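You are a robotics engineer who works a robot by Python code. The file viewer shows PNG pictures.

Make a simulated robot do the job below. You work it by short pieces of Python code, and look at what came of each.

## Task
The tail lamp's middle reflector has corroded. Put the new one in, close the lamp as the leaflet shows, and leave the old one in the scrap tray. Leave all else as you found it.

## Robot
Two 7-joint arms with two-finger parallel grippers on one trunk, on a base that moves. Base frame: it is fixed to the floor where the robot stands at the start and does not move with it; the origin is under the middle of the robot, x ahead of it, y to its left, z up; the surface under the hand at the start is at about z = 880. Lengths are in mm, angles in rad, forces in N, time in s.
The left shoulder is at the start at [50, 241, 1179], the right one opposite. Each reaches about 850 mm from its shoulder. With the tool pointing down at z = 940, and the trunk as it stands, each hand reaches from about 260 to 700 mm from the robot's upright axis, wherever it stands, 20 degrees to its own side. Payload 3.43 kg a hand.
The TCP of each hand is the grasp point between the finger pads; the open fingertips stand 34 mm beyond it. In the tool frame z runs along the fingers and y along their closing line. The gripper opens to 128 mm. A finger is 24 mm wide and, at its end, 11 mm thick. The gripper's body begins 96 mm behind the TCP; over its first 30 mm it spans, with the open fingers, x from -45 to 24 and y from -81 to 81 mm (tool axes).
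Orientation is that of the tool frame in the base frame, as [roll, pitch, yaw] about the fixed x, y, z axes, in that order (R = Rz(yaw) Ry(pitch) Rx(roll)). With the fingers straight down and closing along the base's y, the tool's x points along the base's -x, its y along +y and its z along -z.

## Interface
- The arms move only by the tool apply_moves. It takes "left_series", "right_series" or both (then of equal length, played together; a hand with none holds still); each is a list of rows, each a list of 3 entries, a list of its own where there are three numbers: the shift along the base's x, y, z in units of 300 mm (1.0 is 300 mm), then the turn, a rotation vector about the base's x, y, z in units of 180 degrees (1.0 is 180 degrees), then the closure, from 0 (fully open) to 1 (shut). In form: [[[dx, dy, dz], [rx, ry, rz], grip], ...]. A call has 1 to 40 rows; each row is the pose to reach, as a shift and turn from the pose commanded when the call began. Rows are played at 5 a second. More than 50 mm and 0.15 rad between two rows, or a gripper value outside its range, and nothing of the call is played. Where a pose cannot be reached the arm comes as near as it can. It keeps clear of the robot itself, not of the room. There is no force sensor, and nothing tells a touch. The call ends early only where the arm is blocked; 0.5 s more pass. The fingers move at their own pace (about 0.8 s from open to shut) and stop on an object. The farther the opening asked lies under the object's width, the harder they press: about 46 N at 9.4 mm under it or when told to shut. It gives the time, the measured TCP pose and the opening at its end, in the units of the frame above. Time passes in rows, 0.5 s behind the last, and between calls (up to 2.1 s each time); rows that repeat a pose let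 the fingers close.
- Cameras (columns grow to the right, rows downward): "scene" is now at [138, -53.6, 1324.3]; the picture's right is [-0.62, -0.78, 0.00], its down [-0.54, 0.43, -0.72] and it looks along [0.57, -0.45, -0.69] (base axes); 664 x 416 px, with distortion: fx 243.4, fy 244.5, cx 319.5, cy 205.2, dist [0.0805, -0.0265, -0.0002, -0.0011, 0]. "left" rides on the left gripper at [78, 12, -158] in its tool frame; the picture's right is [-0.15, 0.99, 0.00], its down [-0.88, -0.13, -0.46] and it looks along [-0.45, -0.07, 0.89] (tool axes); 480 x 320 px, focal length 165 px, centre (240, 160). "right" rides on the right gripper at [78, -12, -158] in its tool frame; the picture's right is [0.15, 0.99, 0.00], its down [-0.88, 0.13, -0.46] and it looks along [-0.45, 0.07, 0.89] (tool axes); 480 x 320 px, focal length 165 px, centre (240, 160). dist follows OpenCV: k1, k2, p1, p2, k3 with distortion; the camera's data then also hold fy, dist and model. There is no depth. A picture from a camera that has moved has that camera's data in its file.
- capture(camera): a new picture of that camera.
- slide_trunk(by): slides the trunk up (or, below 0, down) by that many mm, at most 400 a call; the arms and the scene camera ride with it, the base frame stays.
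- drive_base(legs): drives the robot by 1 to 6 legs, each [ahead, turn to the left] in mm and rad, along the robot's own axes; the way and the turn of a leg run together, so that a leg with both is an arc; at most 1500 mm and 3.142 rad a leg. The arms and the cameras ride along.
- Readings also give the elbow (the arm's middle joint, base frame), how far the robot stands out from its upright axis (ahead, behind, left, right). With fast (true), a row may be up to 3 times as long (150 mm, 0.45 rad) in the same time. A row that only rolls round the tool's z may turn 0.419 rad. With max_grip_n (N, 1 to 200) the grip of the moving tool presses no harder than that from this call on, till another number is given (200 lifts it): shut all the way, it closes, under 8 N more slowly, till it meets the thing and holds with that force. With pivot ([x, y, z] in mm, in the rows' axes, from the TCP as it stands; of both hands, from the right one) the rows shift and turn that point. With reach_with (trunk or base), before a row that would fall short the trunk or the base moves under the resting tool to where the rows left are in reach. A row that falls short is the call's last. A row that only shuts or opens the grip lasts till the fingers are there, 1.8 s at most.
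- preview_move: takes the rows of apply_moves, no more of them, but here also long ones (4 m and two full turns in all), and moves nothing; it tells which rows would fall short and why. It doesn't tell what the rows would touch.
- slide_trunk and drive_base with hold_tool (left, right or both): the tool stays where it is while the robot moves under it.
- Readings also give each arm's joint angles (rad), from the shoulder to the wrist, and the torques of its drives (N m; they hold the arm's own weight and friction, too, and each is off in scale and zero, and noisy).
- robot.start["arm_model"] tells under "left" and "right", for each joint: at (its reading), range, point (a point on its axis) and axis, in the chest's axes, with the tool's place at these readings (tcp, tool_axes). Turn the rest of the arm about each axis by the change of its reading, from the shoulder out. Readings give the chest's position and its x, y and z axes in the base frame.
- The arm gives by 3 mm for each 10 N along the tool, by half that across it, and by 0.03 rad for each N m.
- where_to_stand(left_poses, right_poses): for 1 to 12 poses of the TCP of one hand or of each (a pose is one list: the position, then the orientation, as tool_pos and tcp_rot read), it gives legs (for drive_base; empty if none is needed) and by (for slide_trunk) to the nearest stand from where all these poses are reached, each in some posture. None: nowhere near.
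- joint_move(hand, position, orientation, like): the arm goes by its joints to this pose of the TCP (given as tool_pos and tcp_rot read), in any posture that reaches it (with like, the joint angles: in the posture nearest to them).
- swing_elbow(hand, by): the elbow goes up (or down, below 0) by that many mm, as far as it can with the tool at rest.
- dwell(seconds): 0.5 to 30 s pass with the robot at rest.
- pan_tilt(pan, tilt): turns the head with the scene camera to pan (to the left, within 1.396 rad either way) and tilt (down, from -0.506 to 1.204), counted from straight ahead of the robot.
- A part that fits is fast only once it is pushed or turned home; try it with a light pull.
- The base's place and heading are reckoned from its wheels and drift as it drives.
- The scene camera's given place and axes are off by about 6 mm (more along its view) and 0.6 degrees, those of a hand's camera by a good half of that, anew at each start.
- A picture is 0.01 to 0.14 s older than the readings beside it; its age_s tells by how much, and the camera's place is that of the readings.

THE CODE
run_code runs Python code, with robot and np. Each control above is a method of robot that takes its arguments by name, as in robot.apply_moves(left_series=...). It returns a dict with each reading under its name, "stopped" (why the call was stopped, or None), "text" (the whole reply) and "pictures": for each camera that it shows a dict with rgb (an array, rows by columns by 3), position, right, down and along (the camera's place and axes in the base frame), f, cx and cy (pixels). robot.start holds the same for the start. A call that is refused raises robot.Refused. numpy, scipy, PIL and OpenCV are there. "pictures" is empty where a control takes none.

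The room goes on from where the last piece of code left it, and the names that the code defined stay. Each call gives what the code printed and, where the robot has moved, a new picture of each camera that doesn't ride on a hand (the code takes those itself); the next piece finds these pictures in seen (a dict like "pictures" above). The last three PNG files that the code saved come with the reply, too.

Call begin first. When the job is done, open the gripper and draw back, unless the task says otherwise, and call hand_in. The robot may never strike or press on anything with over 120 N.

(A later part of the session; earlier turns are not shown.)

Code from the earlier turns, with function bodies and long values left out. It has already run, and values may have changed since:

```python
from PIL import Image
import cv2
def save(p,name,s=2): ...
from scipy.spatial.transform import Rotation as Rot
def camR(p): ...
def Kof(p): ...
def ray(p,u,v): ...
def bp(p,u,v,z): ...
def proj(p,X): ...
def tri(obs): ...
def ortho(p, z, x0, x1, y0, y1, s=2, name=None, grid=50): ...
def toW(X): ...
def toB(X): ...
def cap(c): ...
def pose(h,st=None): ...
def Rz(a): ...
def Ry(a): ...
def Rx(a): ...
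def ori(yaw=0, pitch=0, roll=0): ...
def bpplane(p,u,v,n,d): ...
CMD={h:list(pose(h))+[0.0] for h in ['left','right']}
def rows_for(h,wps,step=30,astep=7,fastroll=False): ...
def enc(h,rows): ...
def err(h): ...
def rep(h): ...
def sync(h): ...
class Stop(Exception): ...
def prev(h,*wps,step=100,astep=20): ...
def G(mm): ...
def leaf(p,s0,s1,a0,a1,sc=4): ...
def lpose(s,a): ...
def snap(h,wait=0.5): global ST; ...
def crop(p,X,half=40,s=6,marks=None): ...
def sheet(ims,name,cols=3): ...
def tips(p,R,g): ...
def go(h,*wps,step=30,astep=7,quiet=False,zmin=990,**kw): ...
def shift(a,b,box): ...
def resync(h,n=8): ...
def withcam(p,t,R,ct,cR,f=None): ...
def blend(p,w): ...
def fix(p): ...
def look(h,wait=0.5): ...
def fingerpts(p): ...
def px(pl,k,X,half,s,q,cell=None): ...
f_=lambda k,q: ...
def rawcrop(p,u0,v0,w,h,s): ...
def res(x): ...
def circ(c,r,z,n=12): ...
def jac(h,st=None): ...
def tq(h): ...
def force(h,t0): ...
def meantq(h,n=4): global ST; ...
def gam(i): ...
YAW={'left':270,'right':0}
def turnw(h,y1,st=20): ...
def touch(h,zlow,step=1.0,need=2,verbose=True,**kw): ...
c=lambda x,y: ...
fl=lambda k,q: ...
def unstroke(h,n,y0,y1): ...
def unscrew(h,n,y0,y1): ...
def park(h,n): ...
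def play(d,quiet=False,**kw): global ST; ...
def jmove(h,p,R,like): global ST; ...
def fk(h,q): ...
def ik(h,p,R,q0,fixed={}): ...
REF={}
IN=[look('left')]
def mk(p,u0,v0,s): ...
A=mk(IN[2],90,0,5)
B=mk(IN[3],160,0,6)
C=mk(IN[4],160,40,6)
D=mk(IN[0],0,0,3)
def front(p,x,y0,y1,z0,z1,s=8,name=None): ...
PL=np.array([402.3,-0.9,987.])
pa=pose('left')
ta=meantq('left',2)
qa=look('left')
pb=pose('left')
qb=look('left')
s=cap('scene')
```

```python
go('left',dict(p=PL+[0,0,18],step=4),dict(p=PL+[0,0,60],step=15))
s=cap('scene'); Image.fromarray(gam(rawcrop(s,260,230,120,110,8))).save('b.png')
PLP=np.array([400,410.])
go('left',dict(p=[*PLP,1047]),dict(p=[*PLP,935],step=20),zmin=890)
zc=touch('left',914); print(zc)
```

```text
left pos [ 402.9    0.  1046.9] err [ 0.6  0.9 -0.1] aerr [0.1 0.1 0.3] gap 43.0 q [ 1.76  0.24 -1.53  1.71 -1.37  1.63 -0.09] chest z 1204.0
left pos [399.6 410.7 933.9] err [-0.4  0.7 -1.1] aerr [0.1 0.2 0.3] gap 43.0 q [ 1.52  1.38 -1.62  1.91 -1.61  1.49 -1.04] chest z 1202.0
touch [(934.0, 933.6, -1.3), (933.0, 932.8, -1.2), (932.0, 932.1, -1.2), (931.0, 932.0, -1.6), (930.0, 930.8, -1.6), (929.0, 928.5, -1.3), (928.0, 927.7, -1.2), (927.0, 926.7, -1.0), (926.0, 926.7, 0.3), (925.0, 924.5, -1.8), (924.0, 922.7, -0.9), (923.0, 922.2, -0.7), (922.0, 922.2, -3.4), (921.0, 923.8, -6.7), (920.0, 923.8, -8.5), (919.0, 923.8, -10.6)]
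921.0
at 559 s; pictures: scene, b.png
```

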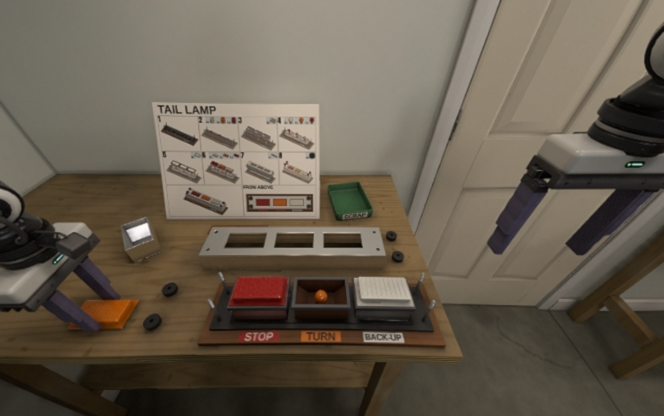

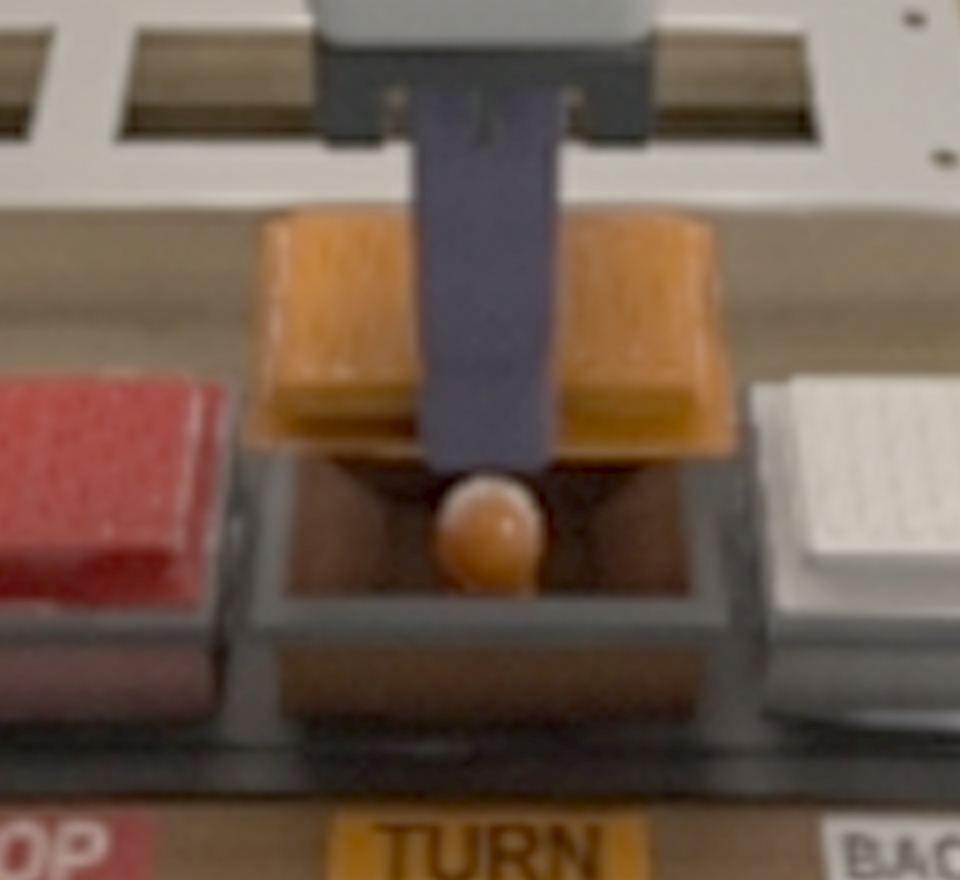

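```python
def touch(h,zlow,step=1.0,lim=4.5,verbose=True,**kw):
    zs=[pose(h)[0][2]]; t0=tq(h); Fs=[0.]; log=[]; zc=None
    while CMD[h][0][2]-step>=zlow-1e-6:
        go(h,dict(d=[0,0,-step]),quiet=True,zmin=0,**kw); zs.append(pose(h)[0][2]); c=CMD[h][0][2]; F=force(h,t0)[2]
        log.append((round(c,1),round(zs[-1],1),round(F,1)))
        base=np.median(Fs[:-2]) if len(Fs)>4 else Fs[0]
        Fs.append(F)
        if (F-base<-lim and abs(zs[-2]-zs[-1])<0.35*step) or F-base<-2.2*lim: zc=c+(base-F)/2.7; break
    if verbose: print('touch',[tuple(float(v) for v in l) for l in log])
    return zc
ZLP=922.7
go('left',dict(p=[*PLP,ZLP]),zmin=880); REF['Lp']=look('left')
go('left',dict(g=G(56)),dict(n=3),zmin=880); REF['Lp2']=look('left')
go('left',dict(d=[0,0,20],step=10),dict(p=[*PLP,1040]),dict(p=[402,50,1030]),dict(p=[402,50,1010]),zmin=880)
J=[look('left')]
go('left',dict(p=[402,0,1010]),zmin=970); J.append(look('left'))
go('left',dict(R=ori(0)),dict(p=[450,0,1010]),zmin=970); YAW['left']=0; J.append(look('left'))
sheet([gam(crop(q,[402,0,940],70,5)) for q in J],'a.png',2)
```

```text
left pos [400.  409.5 923.9] err [-0.  -0.5  1.2] aerr [0.1 0.2 0.3] gap 43.0 q [ 1.5   1.38 -1.63  1.9  -1.63  1.46 -1.04] chest z 1203.4
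left pos [400.  410.4 921. ] err [-0.   0.4 -1.7] aerr [0.1 0.1 0.3] gap 56.2 q [ 1.49  1.38 -1.63  1.9  -1.63  1.45 -1.04] chest z 1203.2
left pos [ 402.2   49.2 1008.8] err [ 0.2 -0.8 -1.2] aerr [0.2 0.1 0.3] gap 56.2 q [ 1.7   0.4  -1.59  1.85 -1.44  1.58 -0.12] chest z 1204.2
left pos [ 402.4   -0.2 1009.9] err [ 0.4 -0.2 -0.1] aerr [0.3 0.2 0.2] gap 56.2 q [ 1.7   0.24 -1.58  1.73 -1.44  1.58 -0.08] chest z 1204.2
left pos [ 449.3   -1.2 1009.8] err [-0.7 -1.2 -0.2] aerr [-0.   0.3 -0. ] gap 56.2 q [ 1.64  0.21 -1.53  1.54 -1.5   1.63 -1.8 ] chest z 1204.2
at 572 s; pictures: scene, a.png
```

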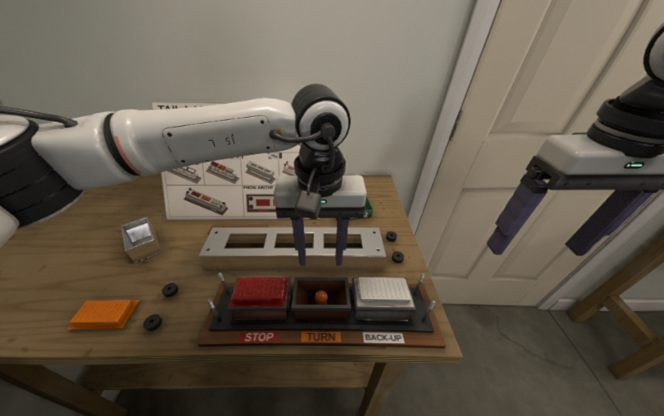

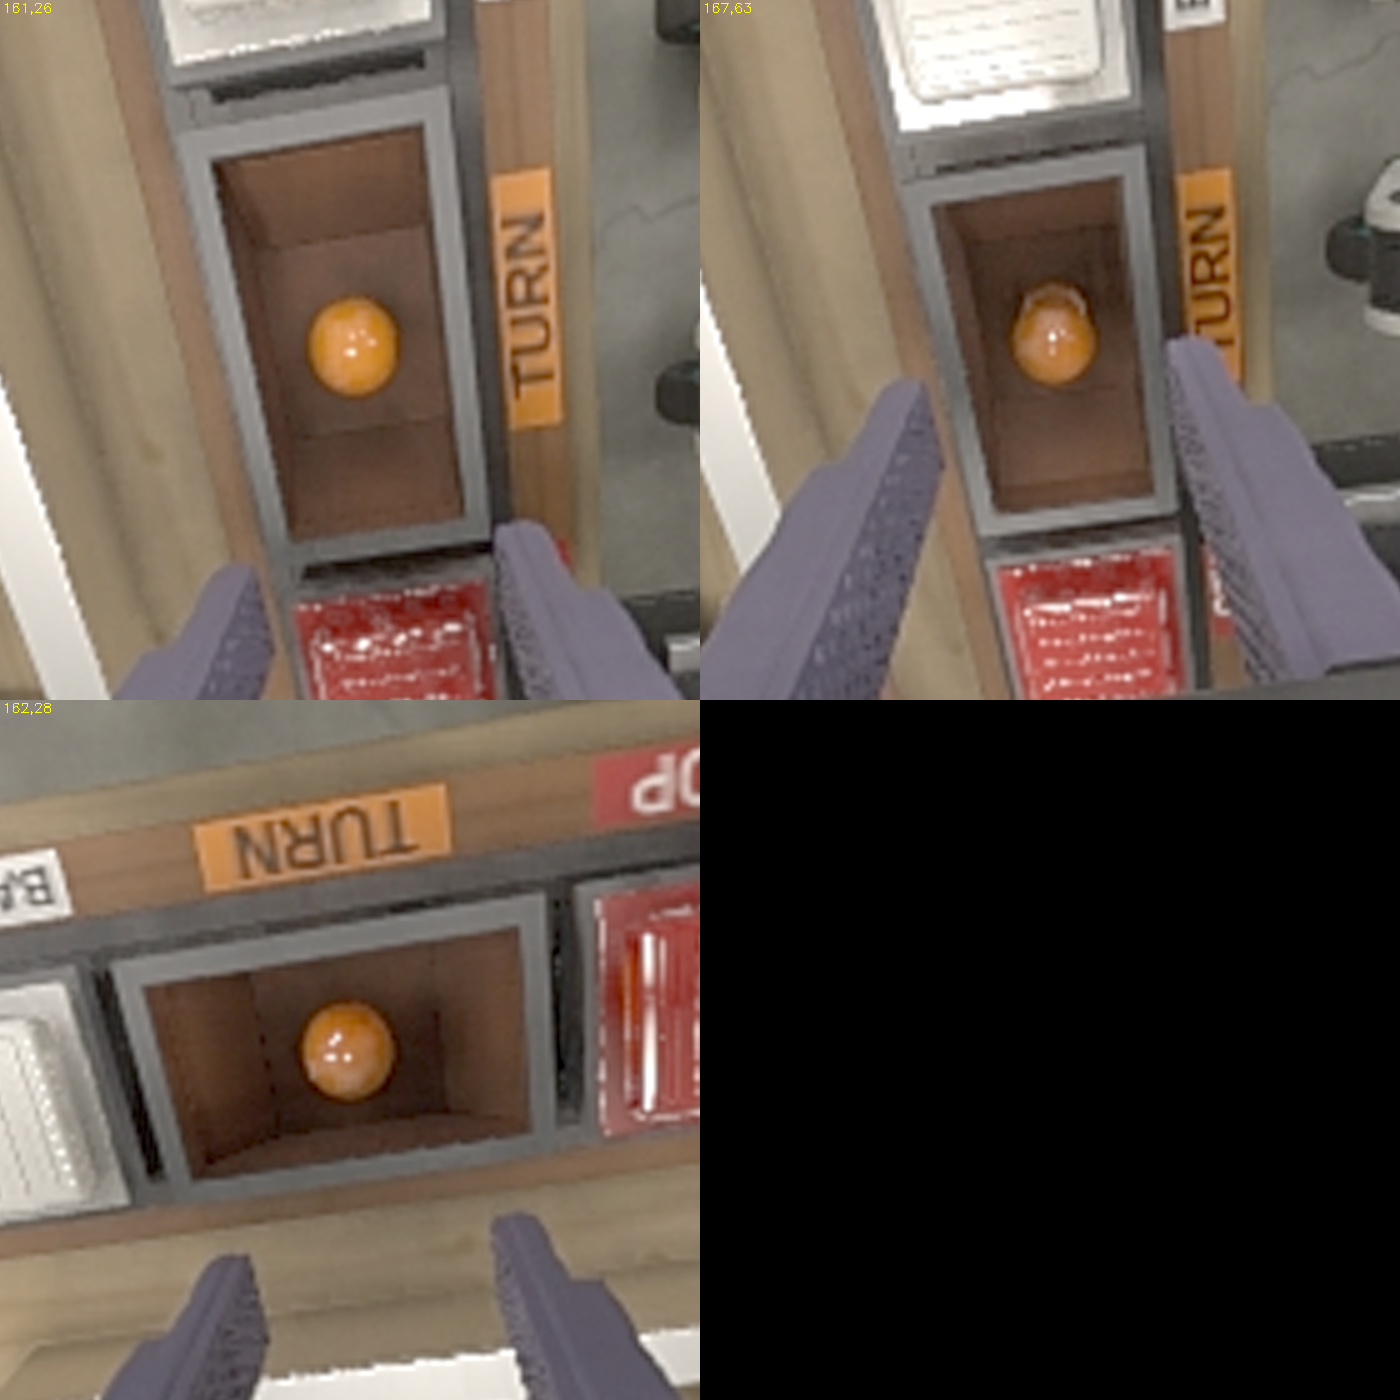

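```python
A=mk(J[0],161,26,5);B=lambda x,y:mk(J[1],167,63,5)(x-700,y);C=lambda x,y:mk(J[2],162,28,5)(x,y-700)
GI=[tri([A(424,125),B(1124,175),C(144,988)]),tri([A(212,161),B(931,206),C(192,1181)]),tri([A(287,542),B(994,515),C(532,1131)]),tri([A(465,518),B(1153,496),C(519,925)])]
for g in GI: print('inner',g)
print('centre',np.mean([g[0] for g in GI],0))
print('outer FR',tri([A(447,86),B(1144,145),C(110,961)]),'FL',tri([A(490,538),B(1175,514),C(546,893)]))
print('bulb',tri([A(354,346),B(1054,344),C(348,1051)]))
Xb=tri([A(354,346),B(1054,344),C(348,1051)])[0]
print('dia',[w/5/165.3*((Xb-p['position'])@p['along']) for w,p in [(90,J[0]),(84,J[1]),(93,J[2])]])
print('floor',tri([A(257,249),B(972,241),C(279,1126)]),tri([A(296,438),B(1002,402),C(443,1108)]))
PG=np.array([402.3,-0.9,974.])
go('left',dict(p=[*PG[:2],1010],g=G(72)),*turnw('left',89.8),dict(n=2),dict(p=PG+[0,0,12],step=10),dict(p=PG,step=4),dict(n=1),zmin=938)
pa=pose('left'); ta=meantq('left',2); qa=look('left')
go('left',dict(g=1),dict(n=4),max_grip_n=10,zmin=938)
pb=pose('left'); print('shift',pb[0]-pa[0],np.degrees(Rot.from_matrix(pb[1]@pa[1].T).as_rotvec()),force('left',ta))
REF['Gg']=look('left')
for dz in [1.5,3,6,10]:
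    go('left',dict(p=PG+[0,0,dz]),step=2); F=force('left',ta); print('  F',F)
    if F[2]>8: break
qb=look('left')
sheet([gam(rawcrop(q,180,60,120,140,4)) for q in [qa,REF['Gg'],qb]],'a.png',3)
s=cap('scene'); Image.fromarray(gam(rawcrop(s,260,250,120,90,8))).save('b.png')
```

```text
inner (array([378.48, -45.13, 950.67]), [array([-0.3, -0.5]), array([-0.8,  0.5]), array([-0.3, -1.2])])
inner (array([425.35, -45.23, 951.25]), [array([-0.4, -0.4]), array([-0. ,  0.2]), array([ 0.1, -0.4])])
inner (array([426.35,  42.92, 950.58]), [array([ 0.3, -0. ]), array([-0.1, -0. ]), array([0. , 0.2])])
inner (array([379.15,  42.71, 952.66]), [array([-0.1, -0.1]), array([0., 0.]), array([ 0. , -0.1])])
centre [402.33  -1.18 951.29]
outer FR (array([372.49, -51.29, 950.38]), [array([-0. , -0.5]), array([-0.5,  0.3]), array([-0. , -0.6])]) FL (array([373.5 ,  48.73, 954.22]), [array([-0.3,  0.1]), array([0., 0.]), array([-0.1, -0.4])])
bulb (array([401.71,  -1.17, 935.15]), [array([-0.2,  0.2]), array([-0.2,  0. ]), array([-0.2, -0.4])])
dia [np.float64(23.23356398897224), np.float64(24.010519925089046), np.float64(24.208543897012497)]
floor (array([424.14, -27.29, 904.13]), [array([ 0.9, -0.2]), array([-0.8,  0.2]), array([0., 0.])]) (array([423.47,  22.99, 913.15]), [array([ 0.2, -0.4]), array([-0.7,  0.4]), array([ 0. , -0.6])])
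left pos [403.6  -1.1 974. ] err [ 1.3 -0.2  0. ] aerr [ 0.2  0.1 -0.1] gap 72.4 q [ 1.65  0.24 -1.64  1.74 -1.51  1.52 -0.08] chest z 1203.9
left pos [403.7  -1.  974.2] err [ 1.4 -0.1  0.2] aerr [ 0.2  0.1 -0.1] gap 59.6 q [ 1.65  0.24 -1.63  1.74 -1.51  1.52 -0.08] chest z 1203.9
shift [0.08 0.12 0.2 ] [0.   0.   0.06] [-1.17 -0.3  -2.5 ]
left pos [402.4  -2.  975.9] err [ 0.1 -1.1  0.4] aerr [ 0.2  0.2 -0.1] gap 59.6 q [ 1.65  0.24 -1.63  1.74 -1.5   1.52 -0.08] chest z 1203.9
  F [-0.04 -0.06  1.  ]
left pos [402.5  -1.  977.2] err [ 0.2 -0.1  0.2] aerr [ 0.2  0.1 -0.1] gap 59.6 q [ 1.65  0.24 -1.63  1.74 -1.5   1.52 -0.08] chest z 1203.9
  F [0.36 0.18 0.73]
left pos [402.6  -1.6 980.1] err [ 0.3 -0.7  0.1] aerr [ 0.2  0.1 -0.1] gap 59.6 q [ 1.66  0.24 -1.62  1.74 -1.49  1.53 -0.08] chest z 1203.9
  F [ 0.37 -0.36  0.16]
left pos [402.6  -0.9 984.9] err [ 0.3 -0.   0.9] aerr [ 0.2  0.1 -0.1] gap 59.6 q [ 1.66  0.24 -1.62  1.74 -1.49  1.53 -0.08] chest z 1203.9
  F [ 0.13 -0.4   0.7 ]
at 583 s; pictures: scene, a.png, b.png
```

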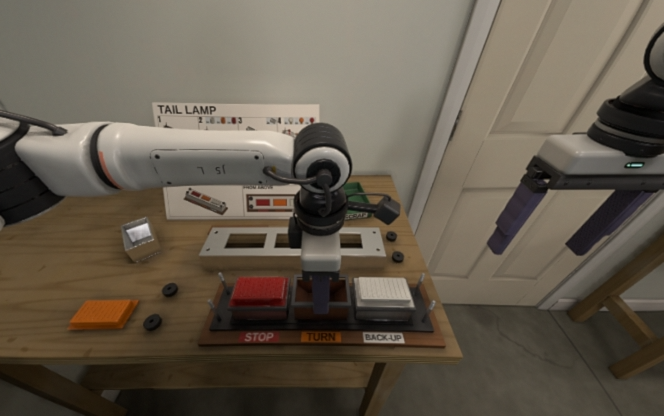

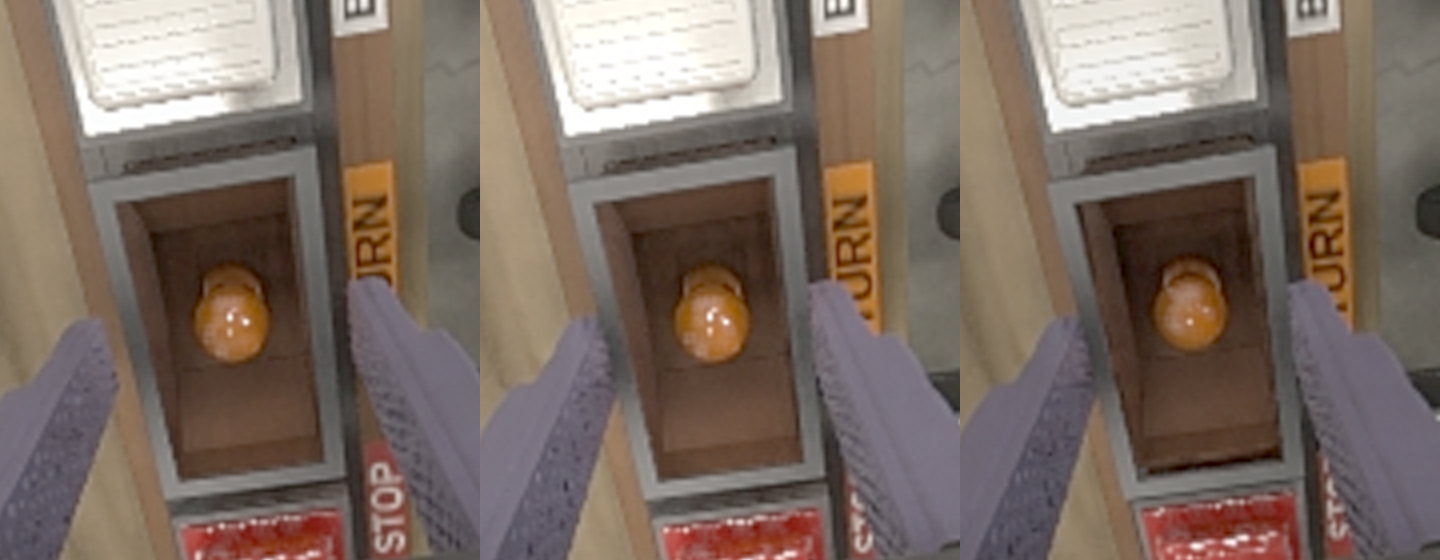

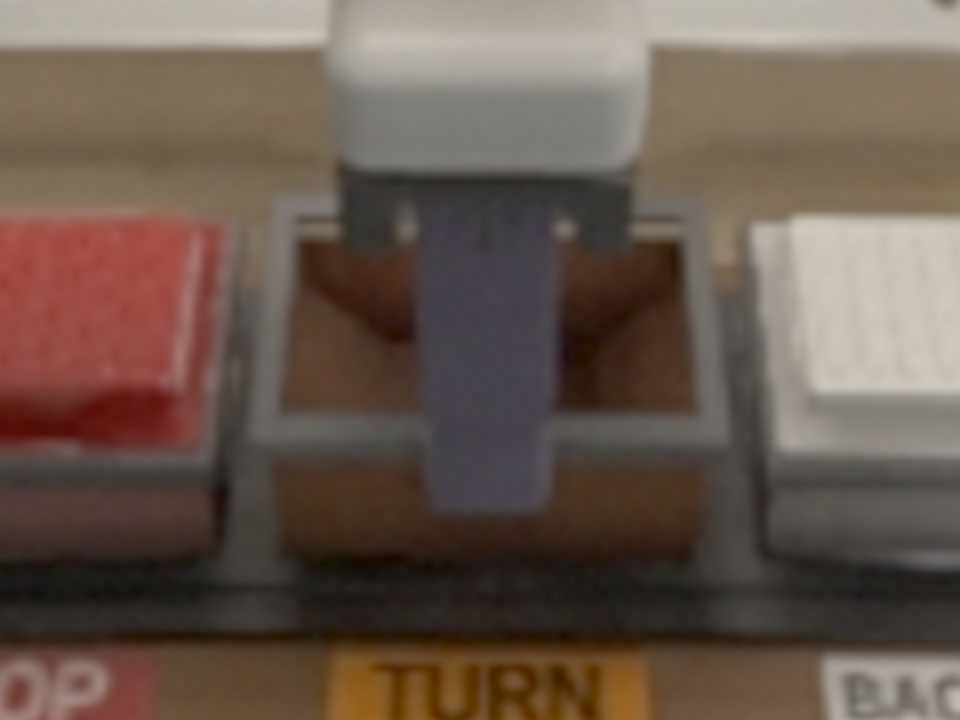

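```python
PGP=np.array([400,530.])
prev('left',dict(p=PG+[0,0,60]),dict(p=[*PGP,1034]),dict(p=[*PGP,914]))
go('left',dict(p=PG+[0,0,60],step=15),dict(p=[*PGP,1034]),dict(p=[*PGP,922],step=20),zmin=885)
zc=touch('left',910); print(zc)
ZGP=zc-0.2
go('left',dict(p=[*PGP,ZGP]),zmin=875); REF['Gp']=look('left')
go('left',dict(g=G(72)),dict(n=3),zmin=875); REF['Gp2']=look('left')
go('left',dict(d=[0,0,20],step=10),zmin=875); q=look('left')
sheet([gam(rawcrop(q_,180,60,120,140,4)) for q_ in [REF['Gp'],REF['Gp2'],q]],'a.png',3)
go('left',dict(p=[*PGP,1040]))
```

```text
every row is in reach
left pos [399.7 530.3 920.9] err [-0.3  0.3 -1.1] aerr [ 0.2  0.2 -0.1] gap 59.6 q [ 1.43  1.48 -1.56  1.61 -1.59  1.44 -1.44] chest z 1202.5
touch [(921.0, 921.3, 0.1), (920.0, 919.6, -3.6), (919.0, 919.1, -2.7), (918.0, 918.1, -3.2), (917.0, 917.2, -2.8), (916.0, 915.1, -2.7), (915.0, 914.5, -3.2), (914.0, 914.0, -2.1), (913.0, 914.0, -3.5), (912.0, 913.9, -7.5)]
913.7542178624823
left pos [400.1 529.5 914. ] err [ 0.1 -0.5  0.4] aerr [ 0.2  0.1 -0.1] gap 59.6 q [ 1.41  1.48 -1.57  1.61 -1.6   1.42 -1.44] chest z 1202.5
left pos [400.  529.5 913.6] err [ 0.  -0.5  0. ] aerr [ 0.2  0.1 -0.1] gap 71.5 q [ 1.41  1.48 -1.57  1.61 -1.6   1.42 -1.44] chest z 1202.5
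left pos [399.9 529.5 933.5] err [-0.1 -0.5 -0.1] aerr [ 0.2  0.1 -0.1] gap 71.5 q [ 1.44  1.48 -1.53  1.62 -1.59  1.48 -1.44] chest z 1202.5
left pos [ 400.3  530.5 1040.8] err [0.3 0.5 0.8] aerr [ 0.2  0.  -0.1] gap 71.5 q [ 1.59  1.46 -1.36  1.59 -1.57  1.8  -1.45] chest z 1202.5
at 598 s; pictures: scene, a.png
```

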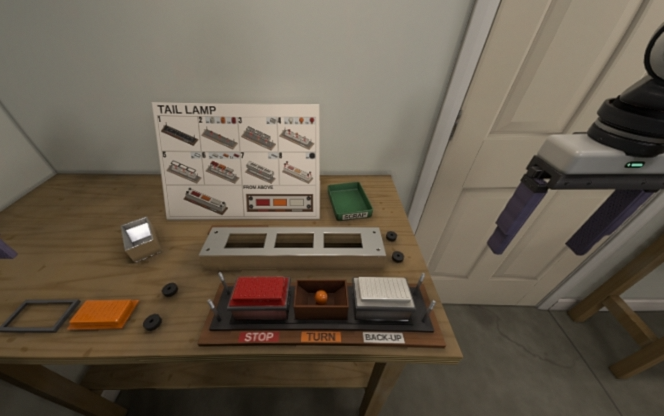

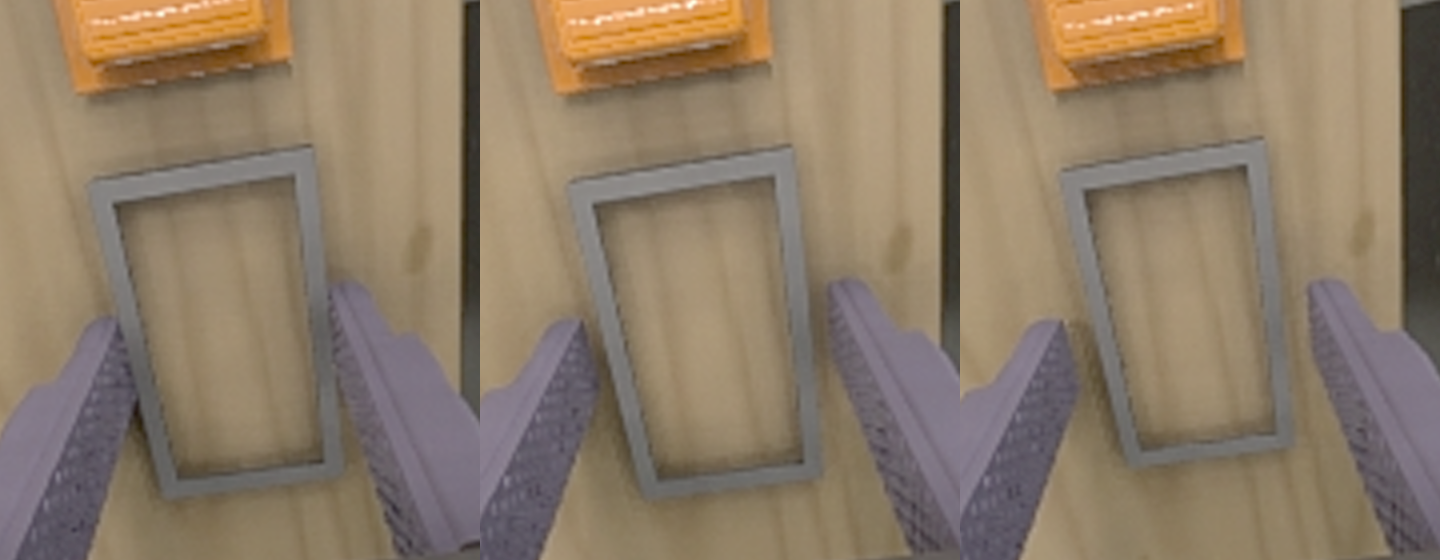

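```python
NR=[]
go('left',dict(p=[480,450,1030],R=ori(45)),dict(p=[530,430,1000],R=ori(0)),zmin=960); YAW['left']=0; NR.append(look('left'))
go('left',dict(p=[600,430,990]),zmin=950); NR.append(look('left'))
go('left',dict(p=[600,330,1000]),zmin=950); NR.append(look('left'))
go('left',dict(p=[630,220,990]),zmin=950); NR.append(look('left'))
go('left',dict(p=[600,150,1010]),zmin=950); NR.append(look('left'))
sheet([crop(q,[565,420,905],70,4) for q in NR[:3]]+[crop(q,[622,220,892],70,4) for q in NR[2:]],'a.png',3)
go('left',dict(p=[560,100,1030]),dict(p=[450,0,1020]),zmin=970); K=[look('left')]
go('left',dict(p=[402,0,1010]),zmin=970); K.append(look('left'))
go('left',dict(p=[430,-70,1010]),zmin=970); K.append(look('left'))
go('left',dict(p=[430,70,1010]),zmin=970); K.append(look('left'))
sheet([gam(crop(q,[402,0,930],60,6)) for q in K],'b.png',2)
```

```text
left pos [ 530.6  431.4 1000.3] err [0.6 1.4 0.3] aerr [-0.2  0.4 -0. ] gap 71.5 q [ 1.51  1.   -1.37  1.28 -1.64  1.71 -2.87] chest z 1202.5
STOPPED None
clock: 603.3
left_tool_pos: [1029.9, -460.1, 991.3]
left_tcp_rot: [3.141, 0.001, 1.373]
left_finger_gap: 71.5
left_joint angles: [1.531, 0.784, -1.384, 0.908, -1.693, 1.677, -3.014]
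left_joint torques: [14.59, 0.51, 3.71, 0.65, -0.02, 0.0, -0.08]
left_elbow: [1103.9, -172.3, 1198.4]
left hand out of reach, approached as far as the arm can: row 3 (row 3: joint 7 at its end (1 is at the shoulder); short by 13.0 mm and 0.017 rad)
right_tool_pos: [320.6, -136.8, 1081.9]
right_tcp_rot: [-3.141, -0.001, 1.356]
right_finger_gap: 105.8
right_joint angles: [1.82, 1.145, -1.506, 1.876, 1.763, -1.819, 0.763]
right_joint torques: [8.15, -2.2, 5.95, -0.74, 0.0, 0.12, -0.2]
right_elbow: [182.5, 121.0, 1239.6]
left joints allow a turn about the tool's z of: [0.0, -5.934]
trunk travel left (down, up): [-375.0, 26.0]
robot x, y, heading: [731.0, 200.1, -1.781]
stands out: [627.0, 280.0, 509.0, 579.0]
chest position: [729.1, 200.5, 1202.5]
chest axes: [[-0.2085, -0.978, 0.0003], [0.978, -0.2085, -0.0001], [0.0002, 0.0002, 1.0]]
head pan, tilt: [0.002, 0.7]
left pos [587.7 432.3 991.3] err [-12.3   2.3   1.3] aerr [ 0.  -0.1  0.7] gap 71.5 q [ 1.53  0.78 -1.38  0.91 -1.69  1.68 -3.01] chest z 1202.5
Traceback (most recent call last):
  File "code52", line 4, in <module>
    go('left',dict(p=[600,430,990]),zmin=950); NR.append(look('left'))
    ~~^^^^^^^^^^^^^^^^^^^^^^^^^^^^^^^^^^^^^^^
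  File "code12", line 10, in go
    return play({h:rows},quiet=quiet,**kw)
  File "code34", line 15, in play
    raise Stop(r['stopped'])
Stop: None
at 603 s; pictures: scene
```

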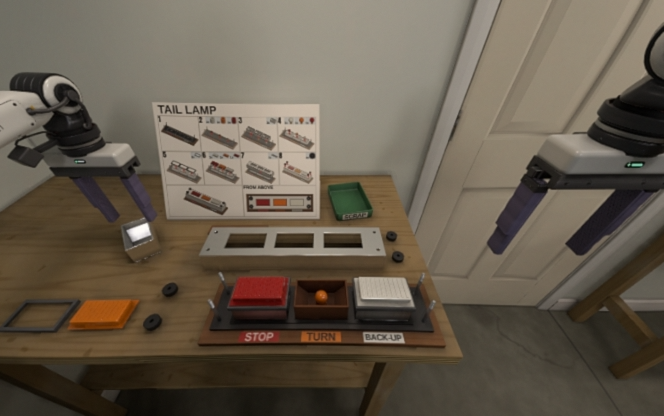

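```python
try:
    go('left',dict(p=[560,420,1010],R=ori(30)),zmin=950)
except Stop: pass
resync('left',16); YAW['left']=30
NR.append(look('left'))
go('left',dict(p=[590,440,1000],R=ori(60)),zmin=950); NR.append(look('left'))
go('left',dict(p=[600,330,1000],R=ori(30)),zmin=950); NR.append(look('left'))
go('left',dict(p=[630,220,990],R=ori(0)),zmin=950); NR.append(look('left')); YAW['left']=0
go('left',dict(p=[600,150,1010]),zmin=950); NR.append(look('left'))
sheet([crop(q,[565,420,905],60,4) for q in NR[:4]]+[crop(q,[622,220,892],60,4) for q in NR[4:]],'a.png',3)
go('left',dict(p=[560,100,1030]),dict(p=[450,0,1020]),zmin=970); K=[look('left')]
go('left',dict(p=[402,0,1010]),zmin=970); K.append(look('left'))
go('left',dict(p=[430,-70,1010]),zmin=970); K.append(look('left'))
go('left',dict(p=[430,70,1010]),zmin=970); K.append(look('left'))
sheet([gam(crop(q,[402,0,930],60,6)) for q in K],'b.png',2)
```

```text
left pos [ 560.2  421.  1009.9] err [ 0.2  1.  -0.1] aerr [ 0.1  0.2 -0.4] gap 71.5 q [ 1.54  0.88 -1.35  1.12 -1.68  1.74 -2.39] chest z 1202.5
resync [-0.37 -0.5   0.21] [0.52 0.7  0.67] [ 0.07  0.06 -0.32] [0.05 0.07 0.11]
left pos [ 590.8  438.  1000.6] err [ 0.8 -2.   0.6] aerr [0.2 0.2 0.4] gap 71.5 q [ 1.54  0.76 -1.35  0.85 -1.72  1.7  -2.01] chest z 1202.5
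left pos [599.2 330.6 999.1] err [-0.8  0.6 -0.9] aerr [0.1 0.  0.3] gap 71.5 q [ 1.53  0.65 -1.36  1.01 -1.7   1.71 -2.26] chest z 1202.5
left pos [629.9 220.6 991.2] err [-0.1  0.6  1.2] aerr [-0.1 -0.   0.4] gap 71.5 q [ 1.54  0.36 -1.39  0.82 -1.71  1.67 -2.69] chest z 1202.5
left pos [ 600.1  148.5 1010.4] err [ 0.1 -1.5  0.4] aerr [-0.1 -0.1 -0. ] gap 71.5 q [ 1.56  0.32 -1.38  1.01 -1.68  1.72 -2.46] chest z 1202.5
left pos [ 449.8    1.4 1019.1] err [-0.2  1.4 -0.9] aerr [ 0.  -0.1 -0. ] gap 71.5 q [ 1.54  0.2  -1.36  1.54 -1.61  1.77 -1.8 ] chest z 1202.5
left pos [ 403.3    1.2 1010.8] err [1.3 1.2 0.8] aerr [-0.1 -0.2 -0. ] gap 71.5 q [ 1.51  0.23 -1.37  1.74 -1.6   1.76 -1.64] chest z 1202.5
left pos [ 430.4  -70.1 1010.2] err [ 0.4 -0.1  0.2] aerr [0.1 0.  0. ] gap 71.5 q [ 1.54 -0.01 -1.4   1.42 -1.63  1.74 -1.73] chest z 1202.5
left pos [ 430.7   70.6 1010.2] err [0.7 0.6 0.2] aerr [-0.3 -0.1 -0. ] gap 71.5 q [ 1.5   0.44 -1.36  1.79 -1.59  1.76 -1.8 ] chest z 1202.5
at 629 s; pictures: scene, a.png, b.png
```

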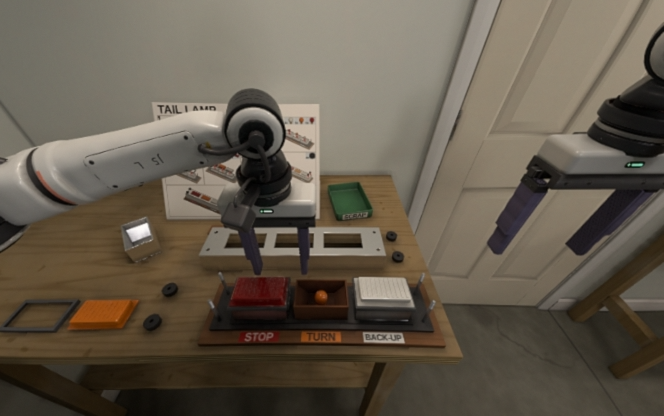

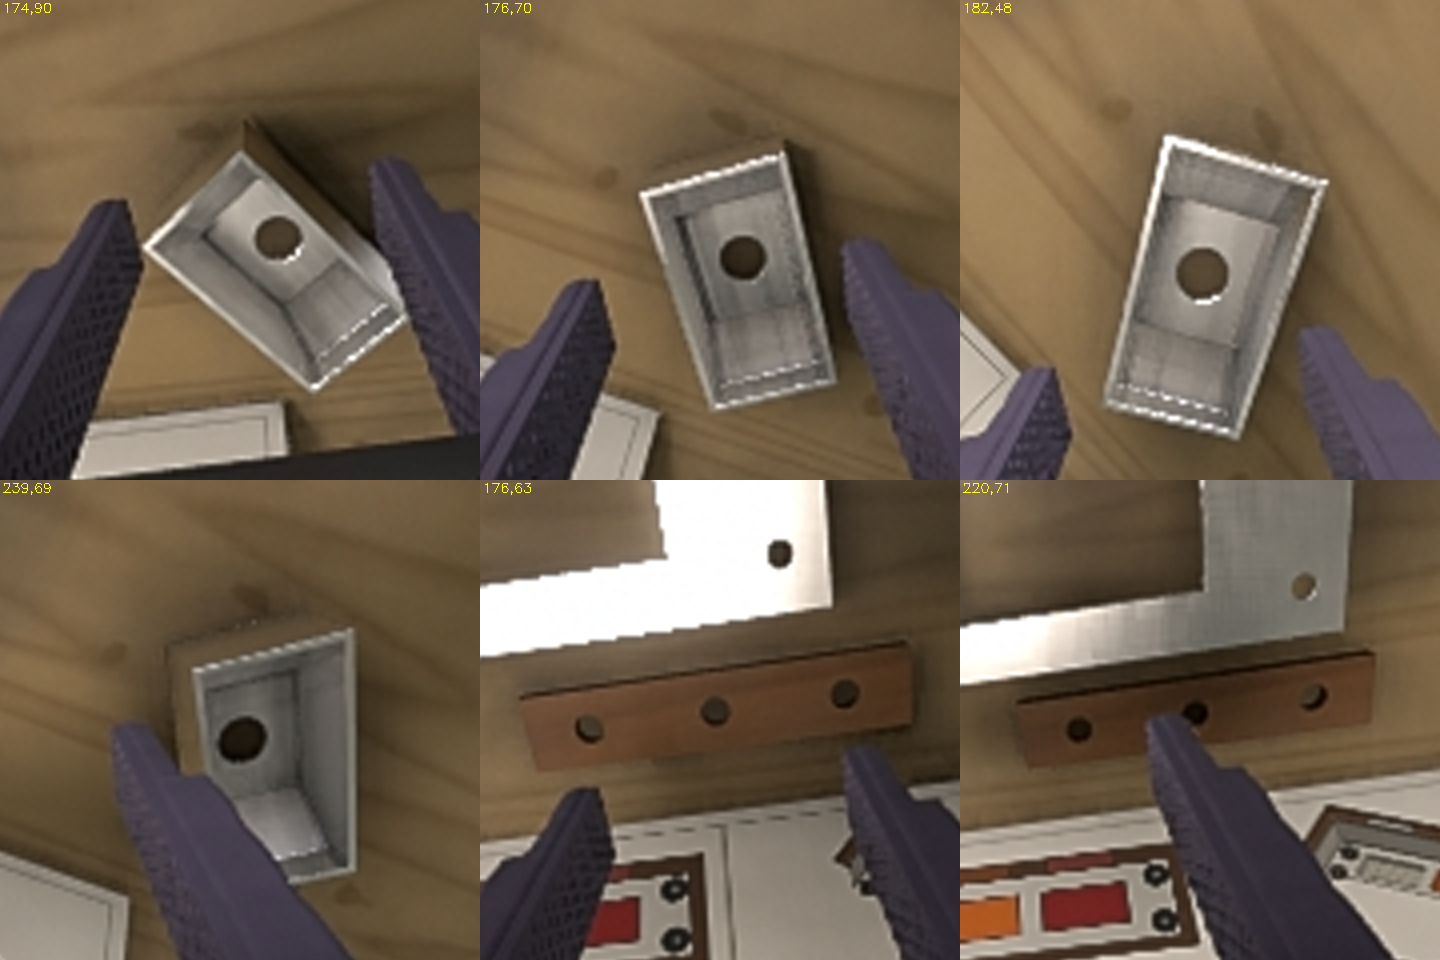

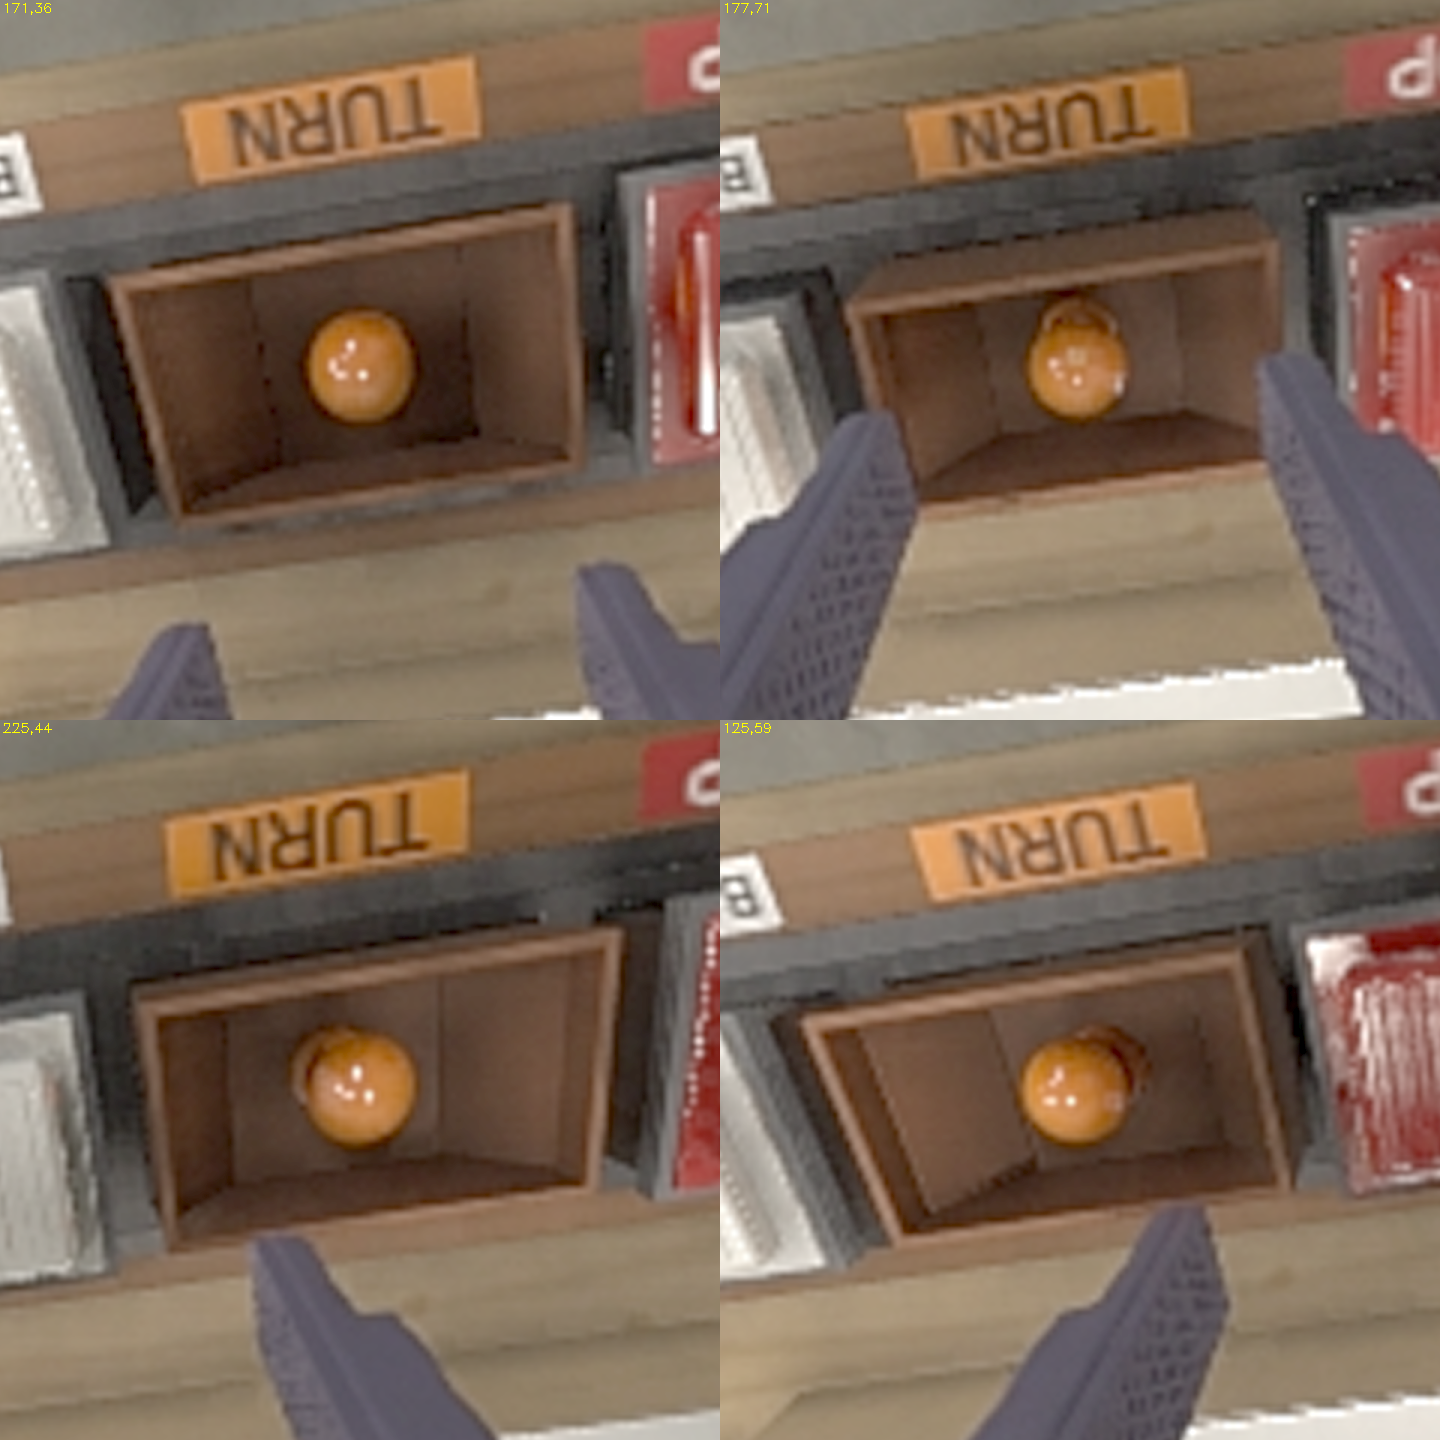

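```python
def cm(p,X,half,s):
    uv=proj(p,X)[0]; u0,v0=int(round(uv[0]))-half,int(round(uv[1]))-half; c=2*half*s
    return lambda x,y:(p,u0+(x%c-(s-1)/2)/s,v0+(y%c-(s-1)/2)/s)
k=[cm(q,[402,0,930],60,6) for q in K]
BU=tri([k[0](361,366),k[1](1078,369),k[2](361,1091),k[3](1076,1091)]); print('bulb',BU)
OR=[tri([k[0](106,278),k[1](846,305),k[2](133,998),k[3](800,1019)]),tri([k[0](572,202),k[1](1278,238),k[2](624,928),k[3](1240,949)]),tri([k[0](584,468),k[2](598,1196),k[3](1291,1190)]),tri([k[0](177,529),k[2](168,1253),k[3](896,1246)])]
for o in OR: print('old',o)
print(np.mean([o[0] for o in OR],0))
n=[cm(q,[565,420,905],60,4) for q in NR[:4]]
NW=[tri([n[0](142,246),n[1](639,193),n[2](1165,134),n[3](191,669)]),tri([n[0](241,152),n[1](784,151),n[2](1330,180),n[3](354,627)]),tri([n[1](836,382),n[2](1240,440),n[3](356,872)]),tri([n[0](313,393),n[1](713,411),n[2](1102,408)])]
for o in NW: print('new',o)
print(np.mean([o[0] for o in NW],0))
print('hole',tri([n[0](279,238),n[1](743,257),n[2](1202,275),n[3](241,740)]))
r4=cm(NR[4],[622,220,892],60,4); r5=cm(NR[5],[622,220,892],60,4)
for a,b in [((590,729),(1079,730)),((715,712),(1195,714)),((845,693),(1313,696))]: print('rack',tri([r4(*a),r5(*b)]), bp(*r4(*a),892))
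print('rack corner',tri([r4(520,699),r5(1016,704)]),tri([r4(909,645),r5(1376,655)]))
```

```text
bulb (array([402.9 ,  -0.85, 932.55]), [array([0.1, 0.5]), array([-0.1, -0.1]), array([ 0.1, -0.2]), array([-0.1, -0.2])])
old (array([376.45, -49.41, 944.99]), [array([0.3, 0.2]), array([-0.7, -0.2]), array([0.4, 0.8]), array([-0.1, -0.7])])
old (array([376.41,  46.67, 948.45]), [array([-0.1,  0. ]), array([0.1, 0.5]), array([-0.1, -0.2]), array([ 0.1, -0.4])])
old (array([429.42,  46.15, 948.33]), [array([0.4, 0.2]), array([-0.2, -0.5]), array([-0.2,  0.3])])
old (array([429.72, -48.54, 945.99]), [array([-0.2,  0.1]), array([ 0.1, -0.1]), array([ 0.1, -0. ])])
[403.    -1.28 946.94]
new (array([552.82, 384.28, 925.69]), [array([-0.1,  0. ]), array([0.1, 0. ]), array([0.1, 0.1]), array([-0.1, -0. ])])
new (array([520.59, 426.72, 929.  ]), [array([-0.6, -0.5]), array([0.2, 0.3]), array([-0.4,  0.4]), array([0.2, 0.1])])
new (array([597.44, 483.09, 928.12]), [array([0.2, 0.5]), array([-0.3, -0.2]), array([ 0.2, -0.5])])
new (array([629.63, 440.93, 926.44]), [array([ 0. , -0.2]), array([-0. ,  0.5]), array([ 0.1, -0.4])])
[575.12 433.76 927.31]
hole (array([575.55, 434.35, 882.43]), [array([-0.3, -0.3]), array([0.1, 0.5]), array([0.1, 0. ]), array([-0.1, -0.1])])
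rack (array([619.72, 167.67, 886.84]), [array([-0. ,  0.2]), array([ 0. , -0.2])]) [618.11 169.09 892.  ]
rack (array([619.6 , 217.63, 888.61]), [array([-0. ,  0.1]), array([ 0. , -0.1])]) [618.56 217.89 892.  ]
rack (array([620.07, 268.45, 886.19]), [array([-0. ,  0.1]), array([ 0. , -0.1])]) [618.53 267.66 892.  ]
rack corner (array([605.4 , 142.15, 882.1 ]), [array([-0. ,  0.3]), array([ 0.1, -0.3])]) (array([605.51, 292.82, 888.29]), [array([-0.1,  0.2]), array([ 0.1, -0.2])])
at 629 s; pictures: none, as the robot has not moved
```

```python
PB=np.array([402.6,-1.0,960.])
go('left',dict(p=[*PB[:2],1005],g=G(32)),dict(n=5),zmin=970)
go('left',dict(p=PB+[0,0,20],step=10),dict(p=PB,step=4),dict(n=1),zmin=924)
pa=pose('left'); ta=meantq('left',2); qa=look('left')
go('left',dict(g=1),dict(n=4),max_grip_n=10,zmin=924)
pb=pose('left'); print('shift',pb[0]-pa[0],np.degrees(Rot.from_matrix(pb[1]@pa[1].T).as_rotvec()),force('left',ta))
REF['Bg']=look('left')
for dz in [1,2,3]:
    go('left',dict(p=PB+[0,0,dz]),step=2); F=force('left',ta); print('  F',F)
    if F[2]>7: break
qb=look('left')
sheet([gam(rawcrop(q,190,90,100,90,5)) for q in [qa,REF['Bg'],qb]],'a.png',3)
```

```text
left pos [ 402.6   -0.8 1003.9] err [ 0.   0.2 -1.1] aerr [0.  0.  0.2] gap 46.9 q [ 1.51  0.23 -1.39  1.73 -1.6   1.75 -1.64] chest z 1202.5
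left pos [401.8  -0.3 959.2] err [-0.8  0.7 -0.8] aerr [0.1 0.1 0.2] gap 32.1 q [ 1.46  0.24 -1.49  1.74 -1.67  1.64 -1.65] chest z 1208.6
left pos [402.   -0.4 959.5] err [-0.6  0.6 -0.5] aerr [0.1 0.1 0.2] gap 22.2 q [ 1.46  0.24 -1.49  1.74 -1.67  1.64 -1.65] chest z 1208.6
shift [ 0.24 -0.15  0.3 ] [0. 0. 0.] [-0.15 -0.29 -0.04]
left pos [402.   -0.4 959.5] err [-0.6  0.6 -1.5] aerr [0.1 0.1 0.2] gap 22.2 q [ 1.46  0.24 -1.49  1.74 -1.67  1.64 -1.65] chest z 1208.6
  F [-0.17  0.63  3.31]
left pos [402.   -0.4 959.6] err [-0.6  0.6 -2.4] aerr [0.1 0.1 0.2] gap 22.2 q [ 1.46  0.24 -1.49  1.74 -1.67  1.64 -1.65] chest z 1208.6
  F [-0.63  1.43  6.22]
left pos [402.8  -1.5 963.5] err [ 0.2 -0.5  0.5] aerr [0.  0.1 0.2] gap 22.2 q [ 1.47  0.24 -1.48  1.74 -1.66  1.65 -1.65] chest z 1208.7
  F [ 0.09 -0.55 -0.45]
at 639 s; pictures: scene, a.png
```

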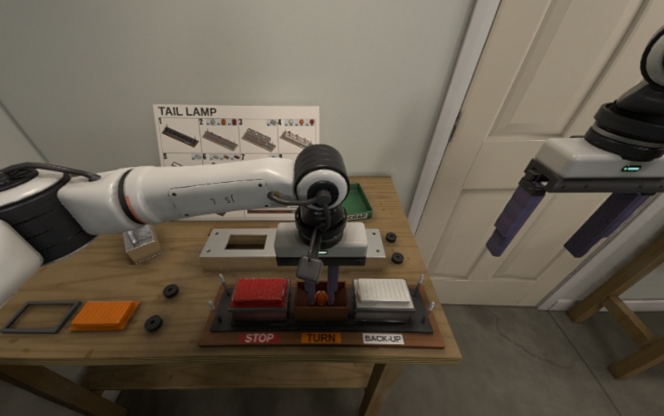

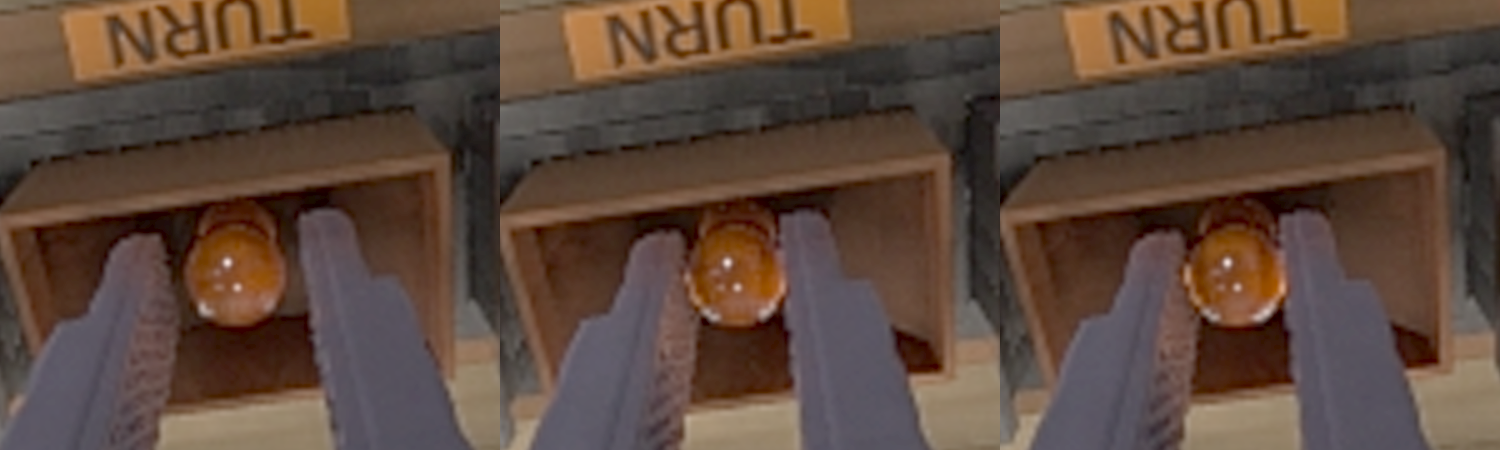

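```python
go('left',dict(p=PB+[0,0,16],step=3),dict(p=PB+[0,0,70],step=12))
qs=look('left')
go('left',dict(p=[440,20,1060]))
REF['Bup']=look('left')
sheet([gam(rawcrop(q,190,90,100,90,5)) for q in [qs,REF['Bup']]],'a.png',3)
for R in [ori(0,0,60),ori(90,50),ori(90,60)]:
    print(R[:,2],R[:,0]); prev('right',dict(p=[440,-120,1060],R=R))
```

```text
left pos [ 402.4   -2.4 1029.9] err [-0.2 -1.4 -0.1] aerr [ 0.1 -0.1  0.2] gap 22.2 q [ 1.57  0.22 -1.39  1.72 -1.54  1.75 -1.64] chest z 1208.6
left pos [ 439.1   18.5 1059.9] err [-0.9 -1.5 -0.1] aerr [0.  0.1 0.2] gap 22.2 q [ 1.65  0.26 -1.41  1.61 -1.48  1.75 -1.78] chest z 1213.5
[ 0.    0.87 -0.5 ] [-1.  0.  0.]
every row is in reach
[ 0.    0.77 -0.64] [-0.   -0.64 -0.77]
every row is in reach
[ 0.    0.87 -0.5 ] [-0.   -0.5  -0.87]
every row is in reach
at 644 s; pictures: scene, a.png
```

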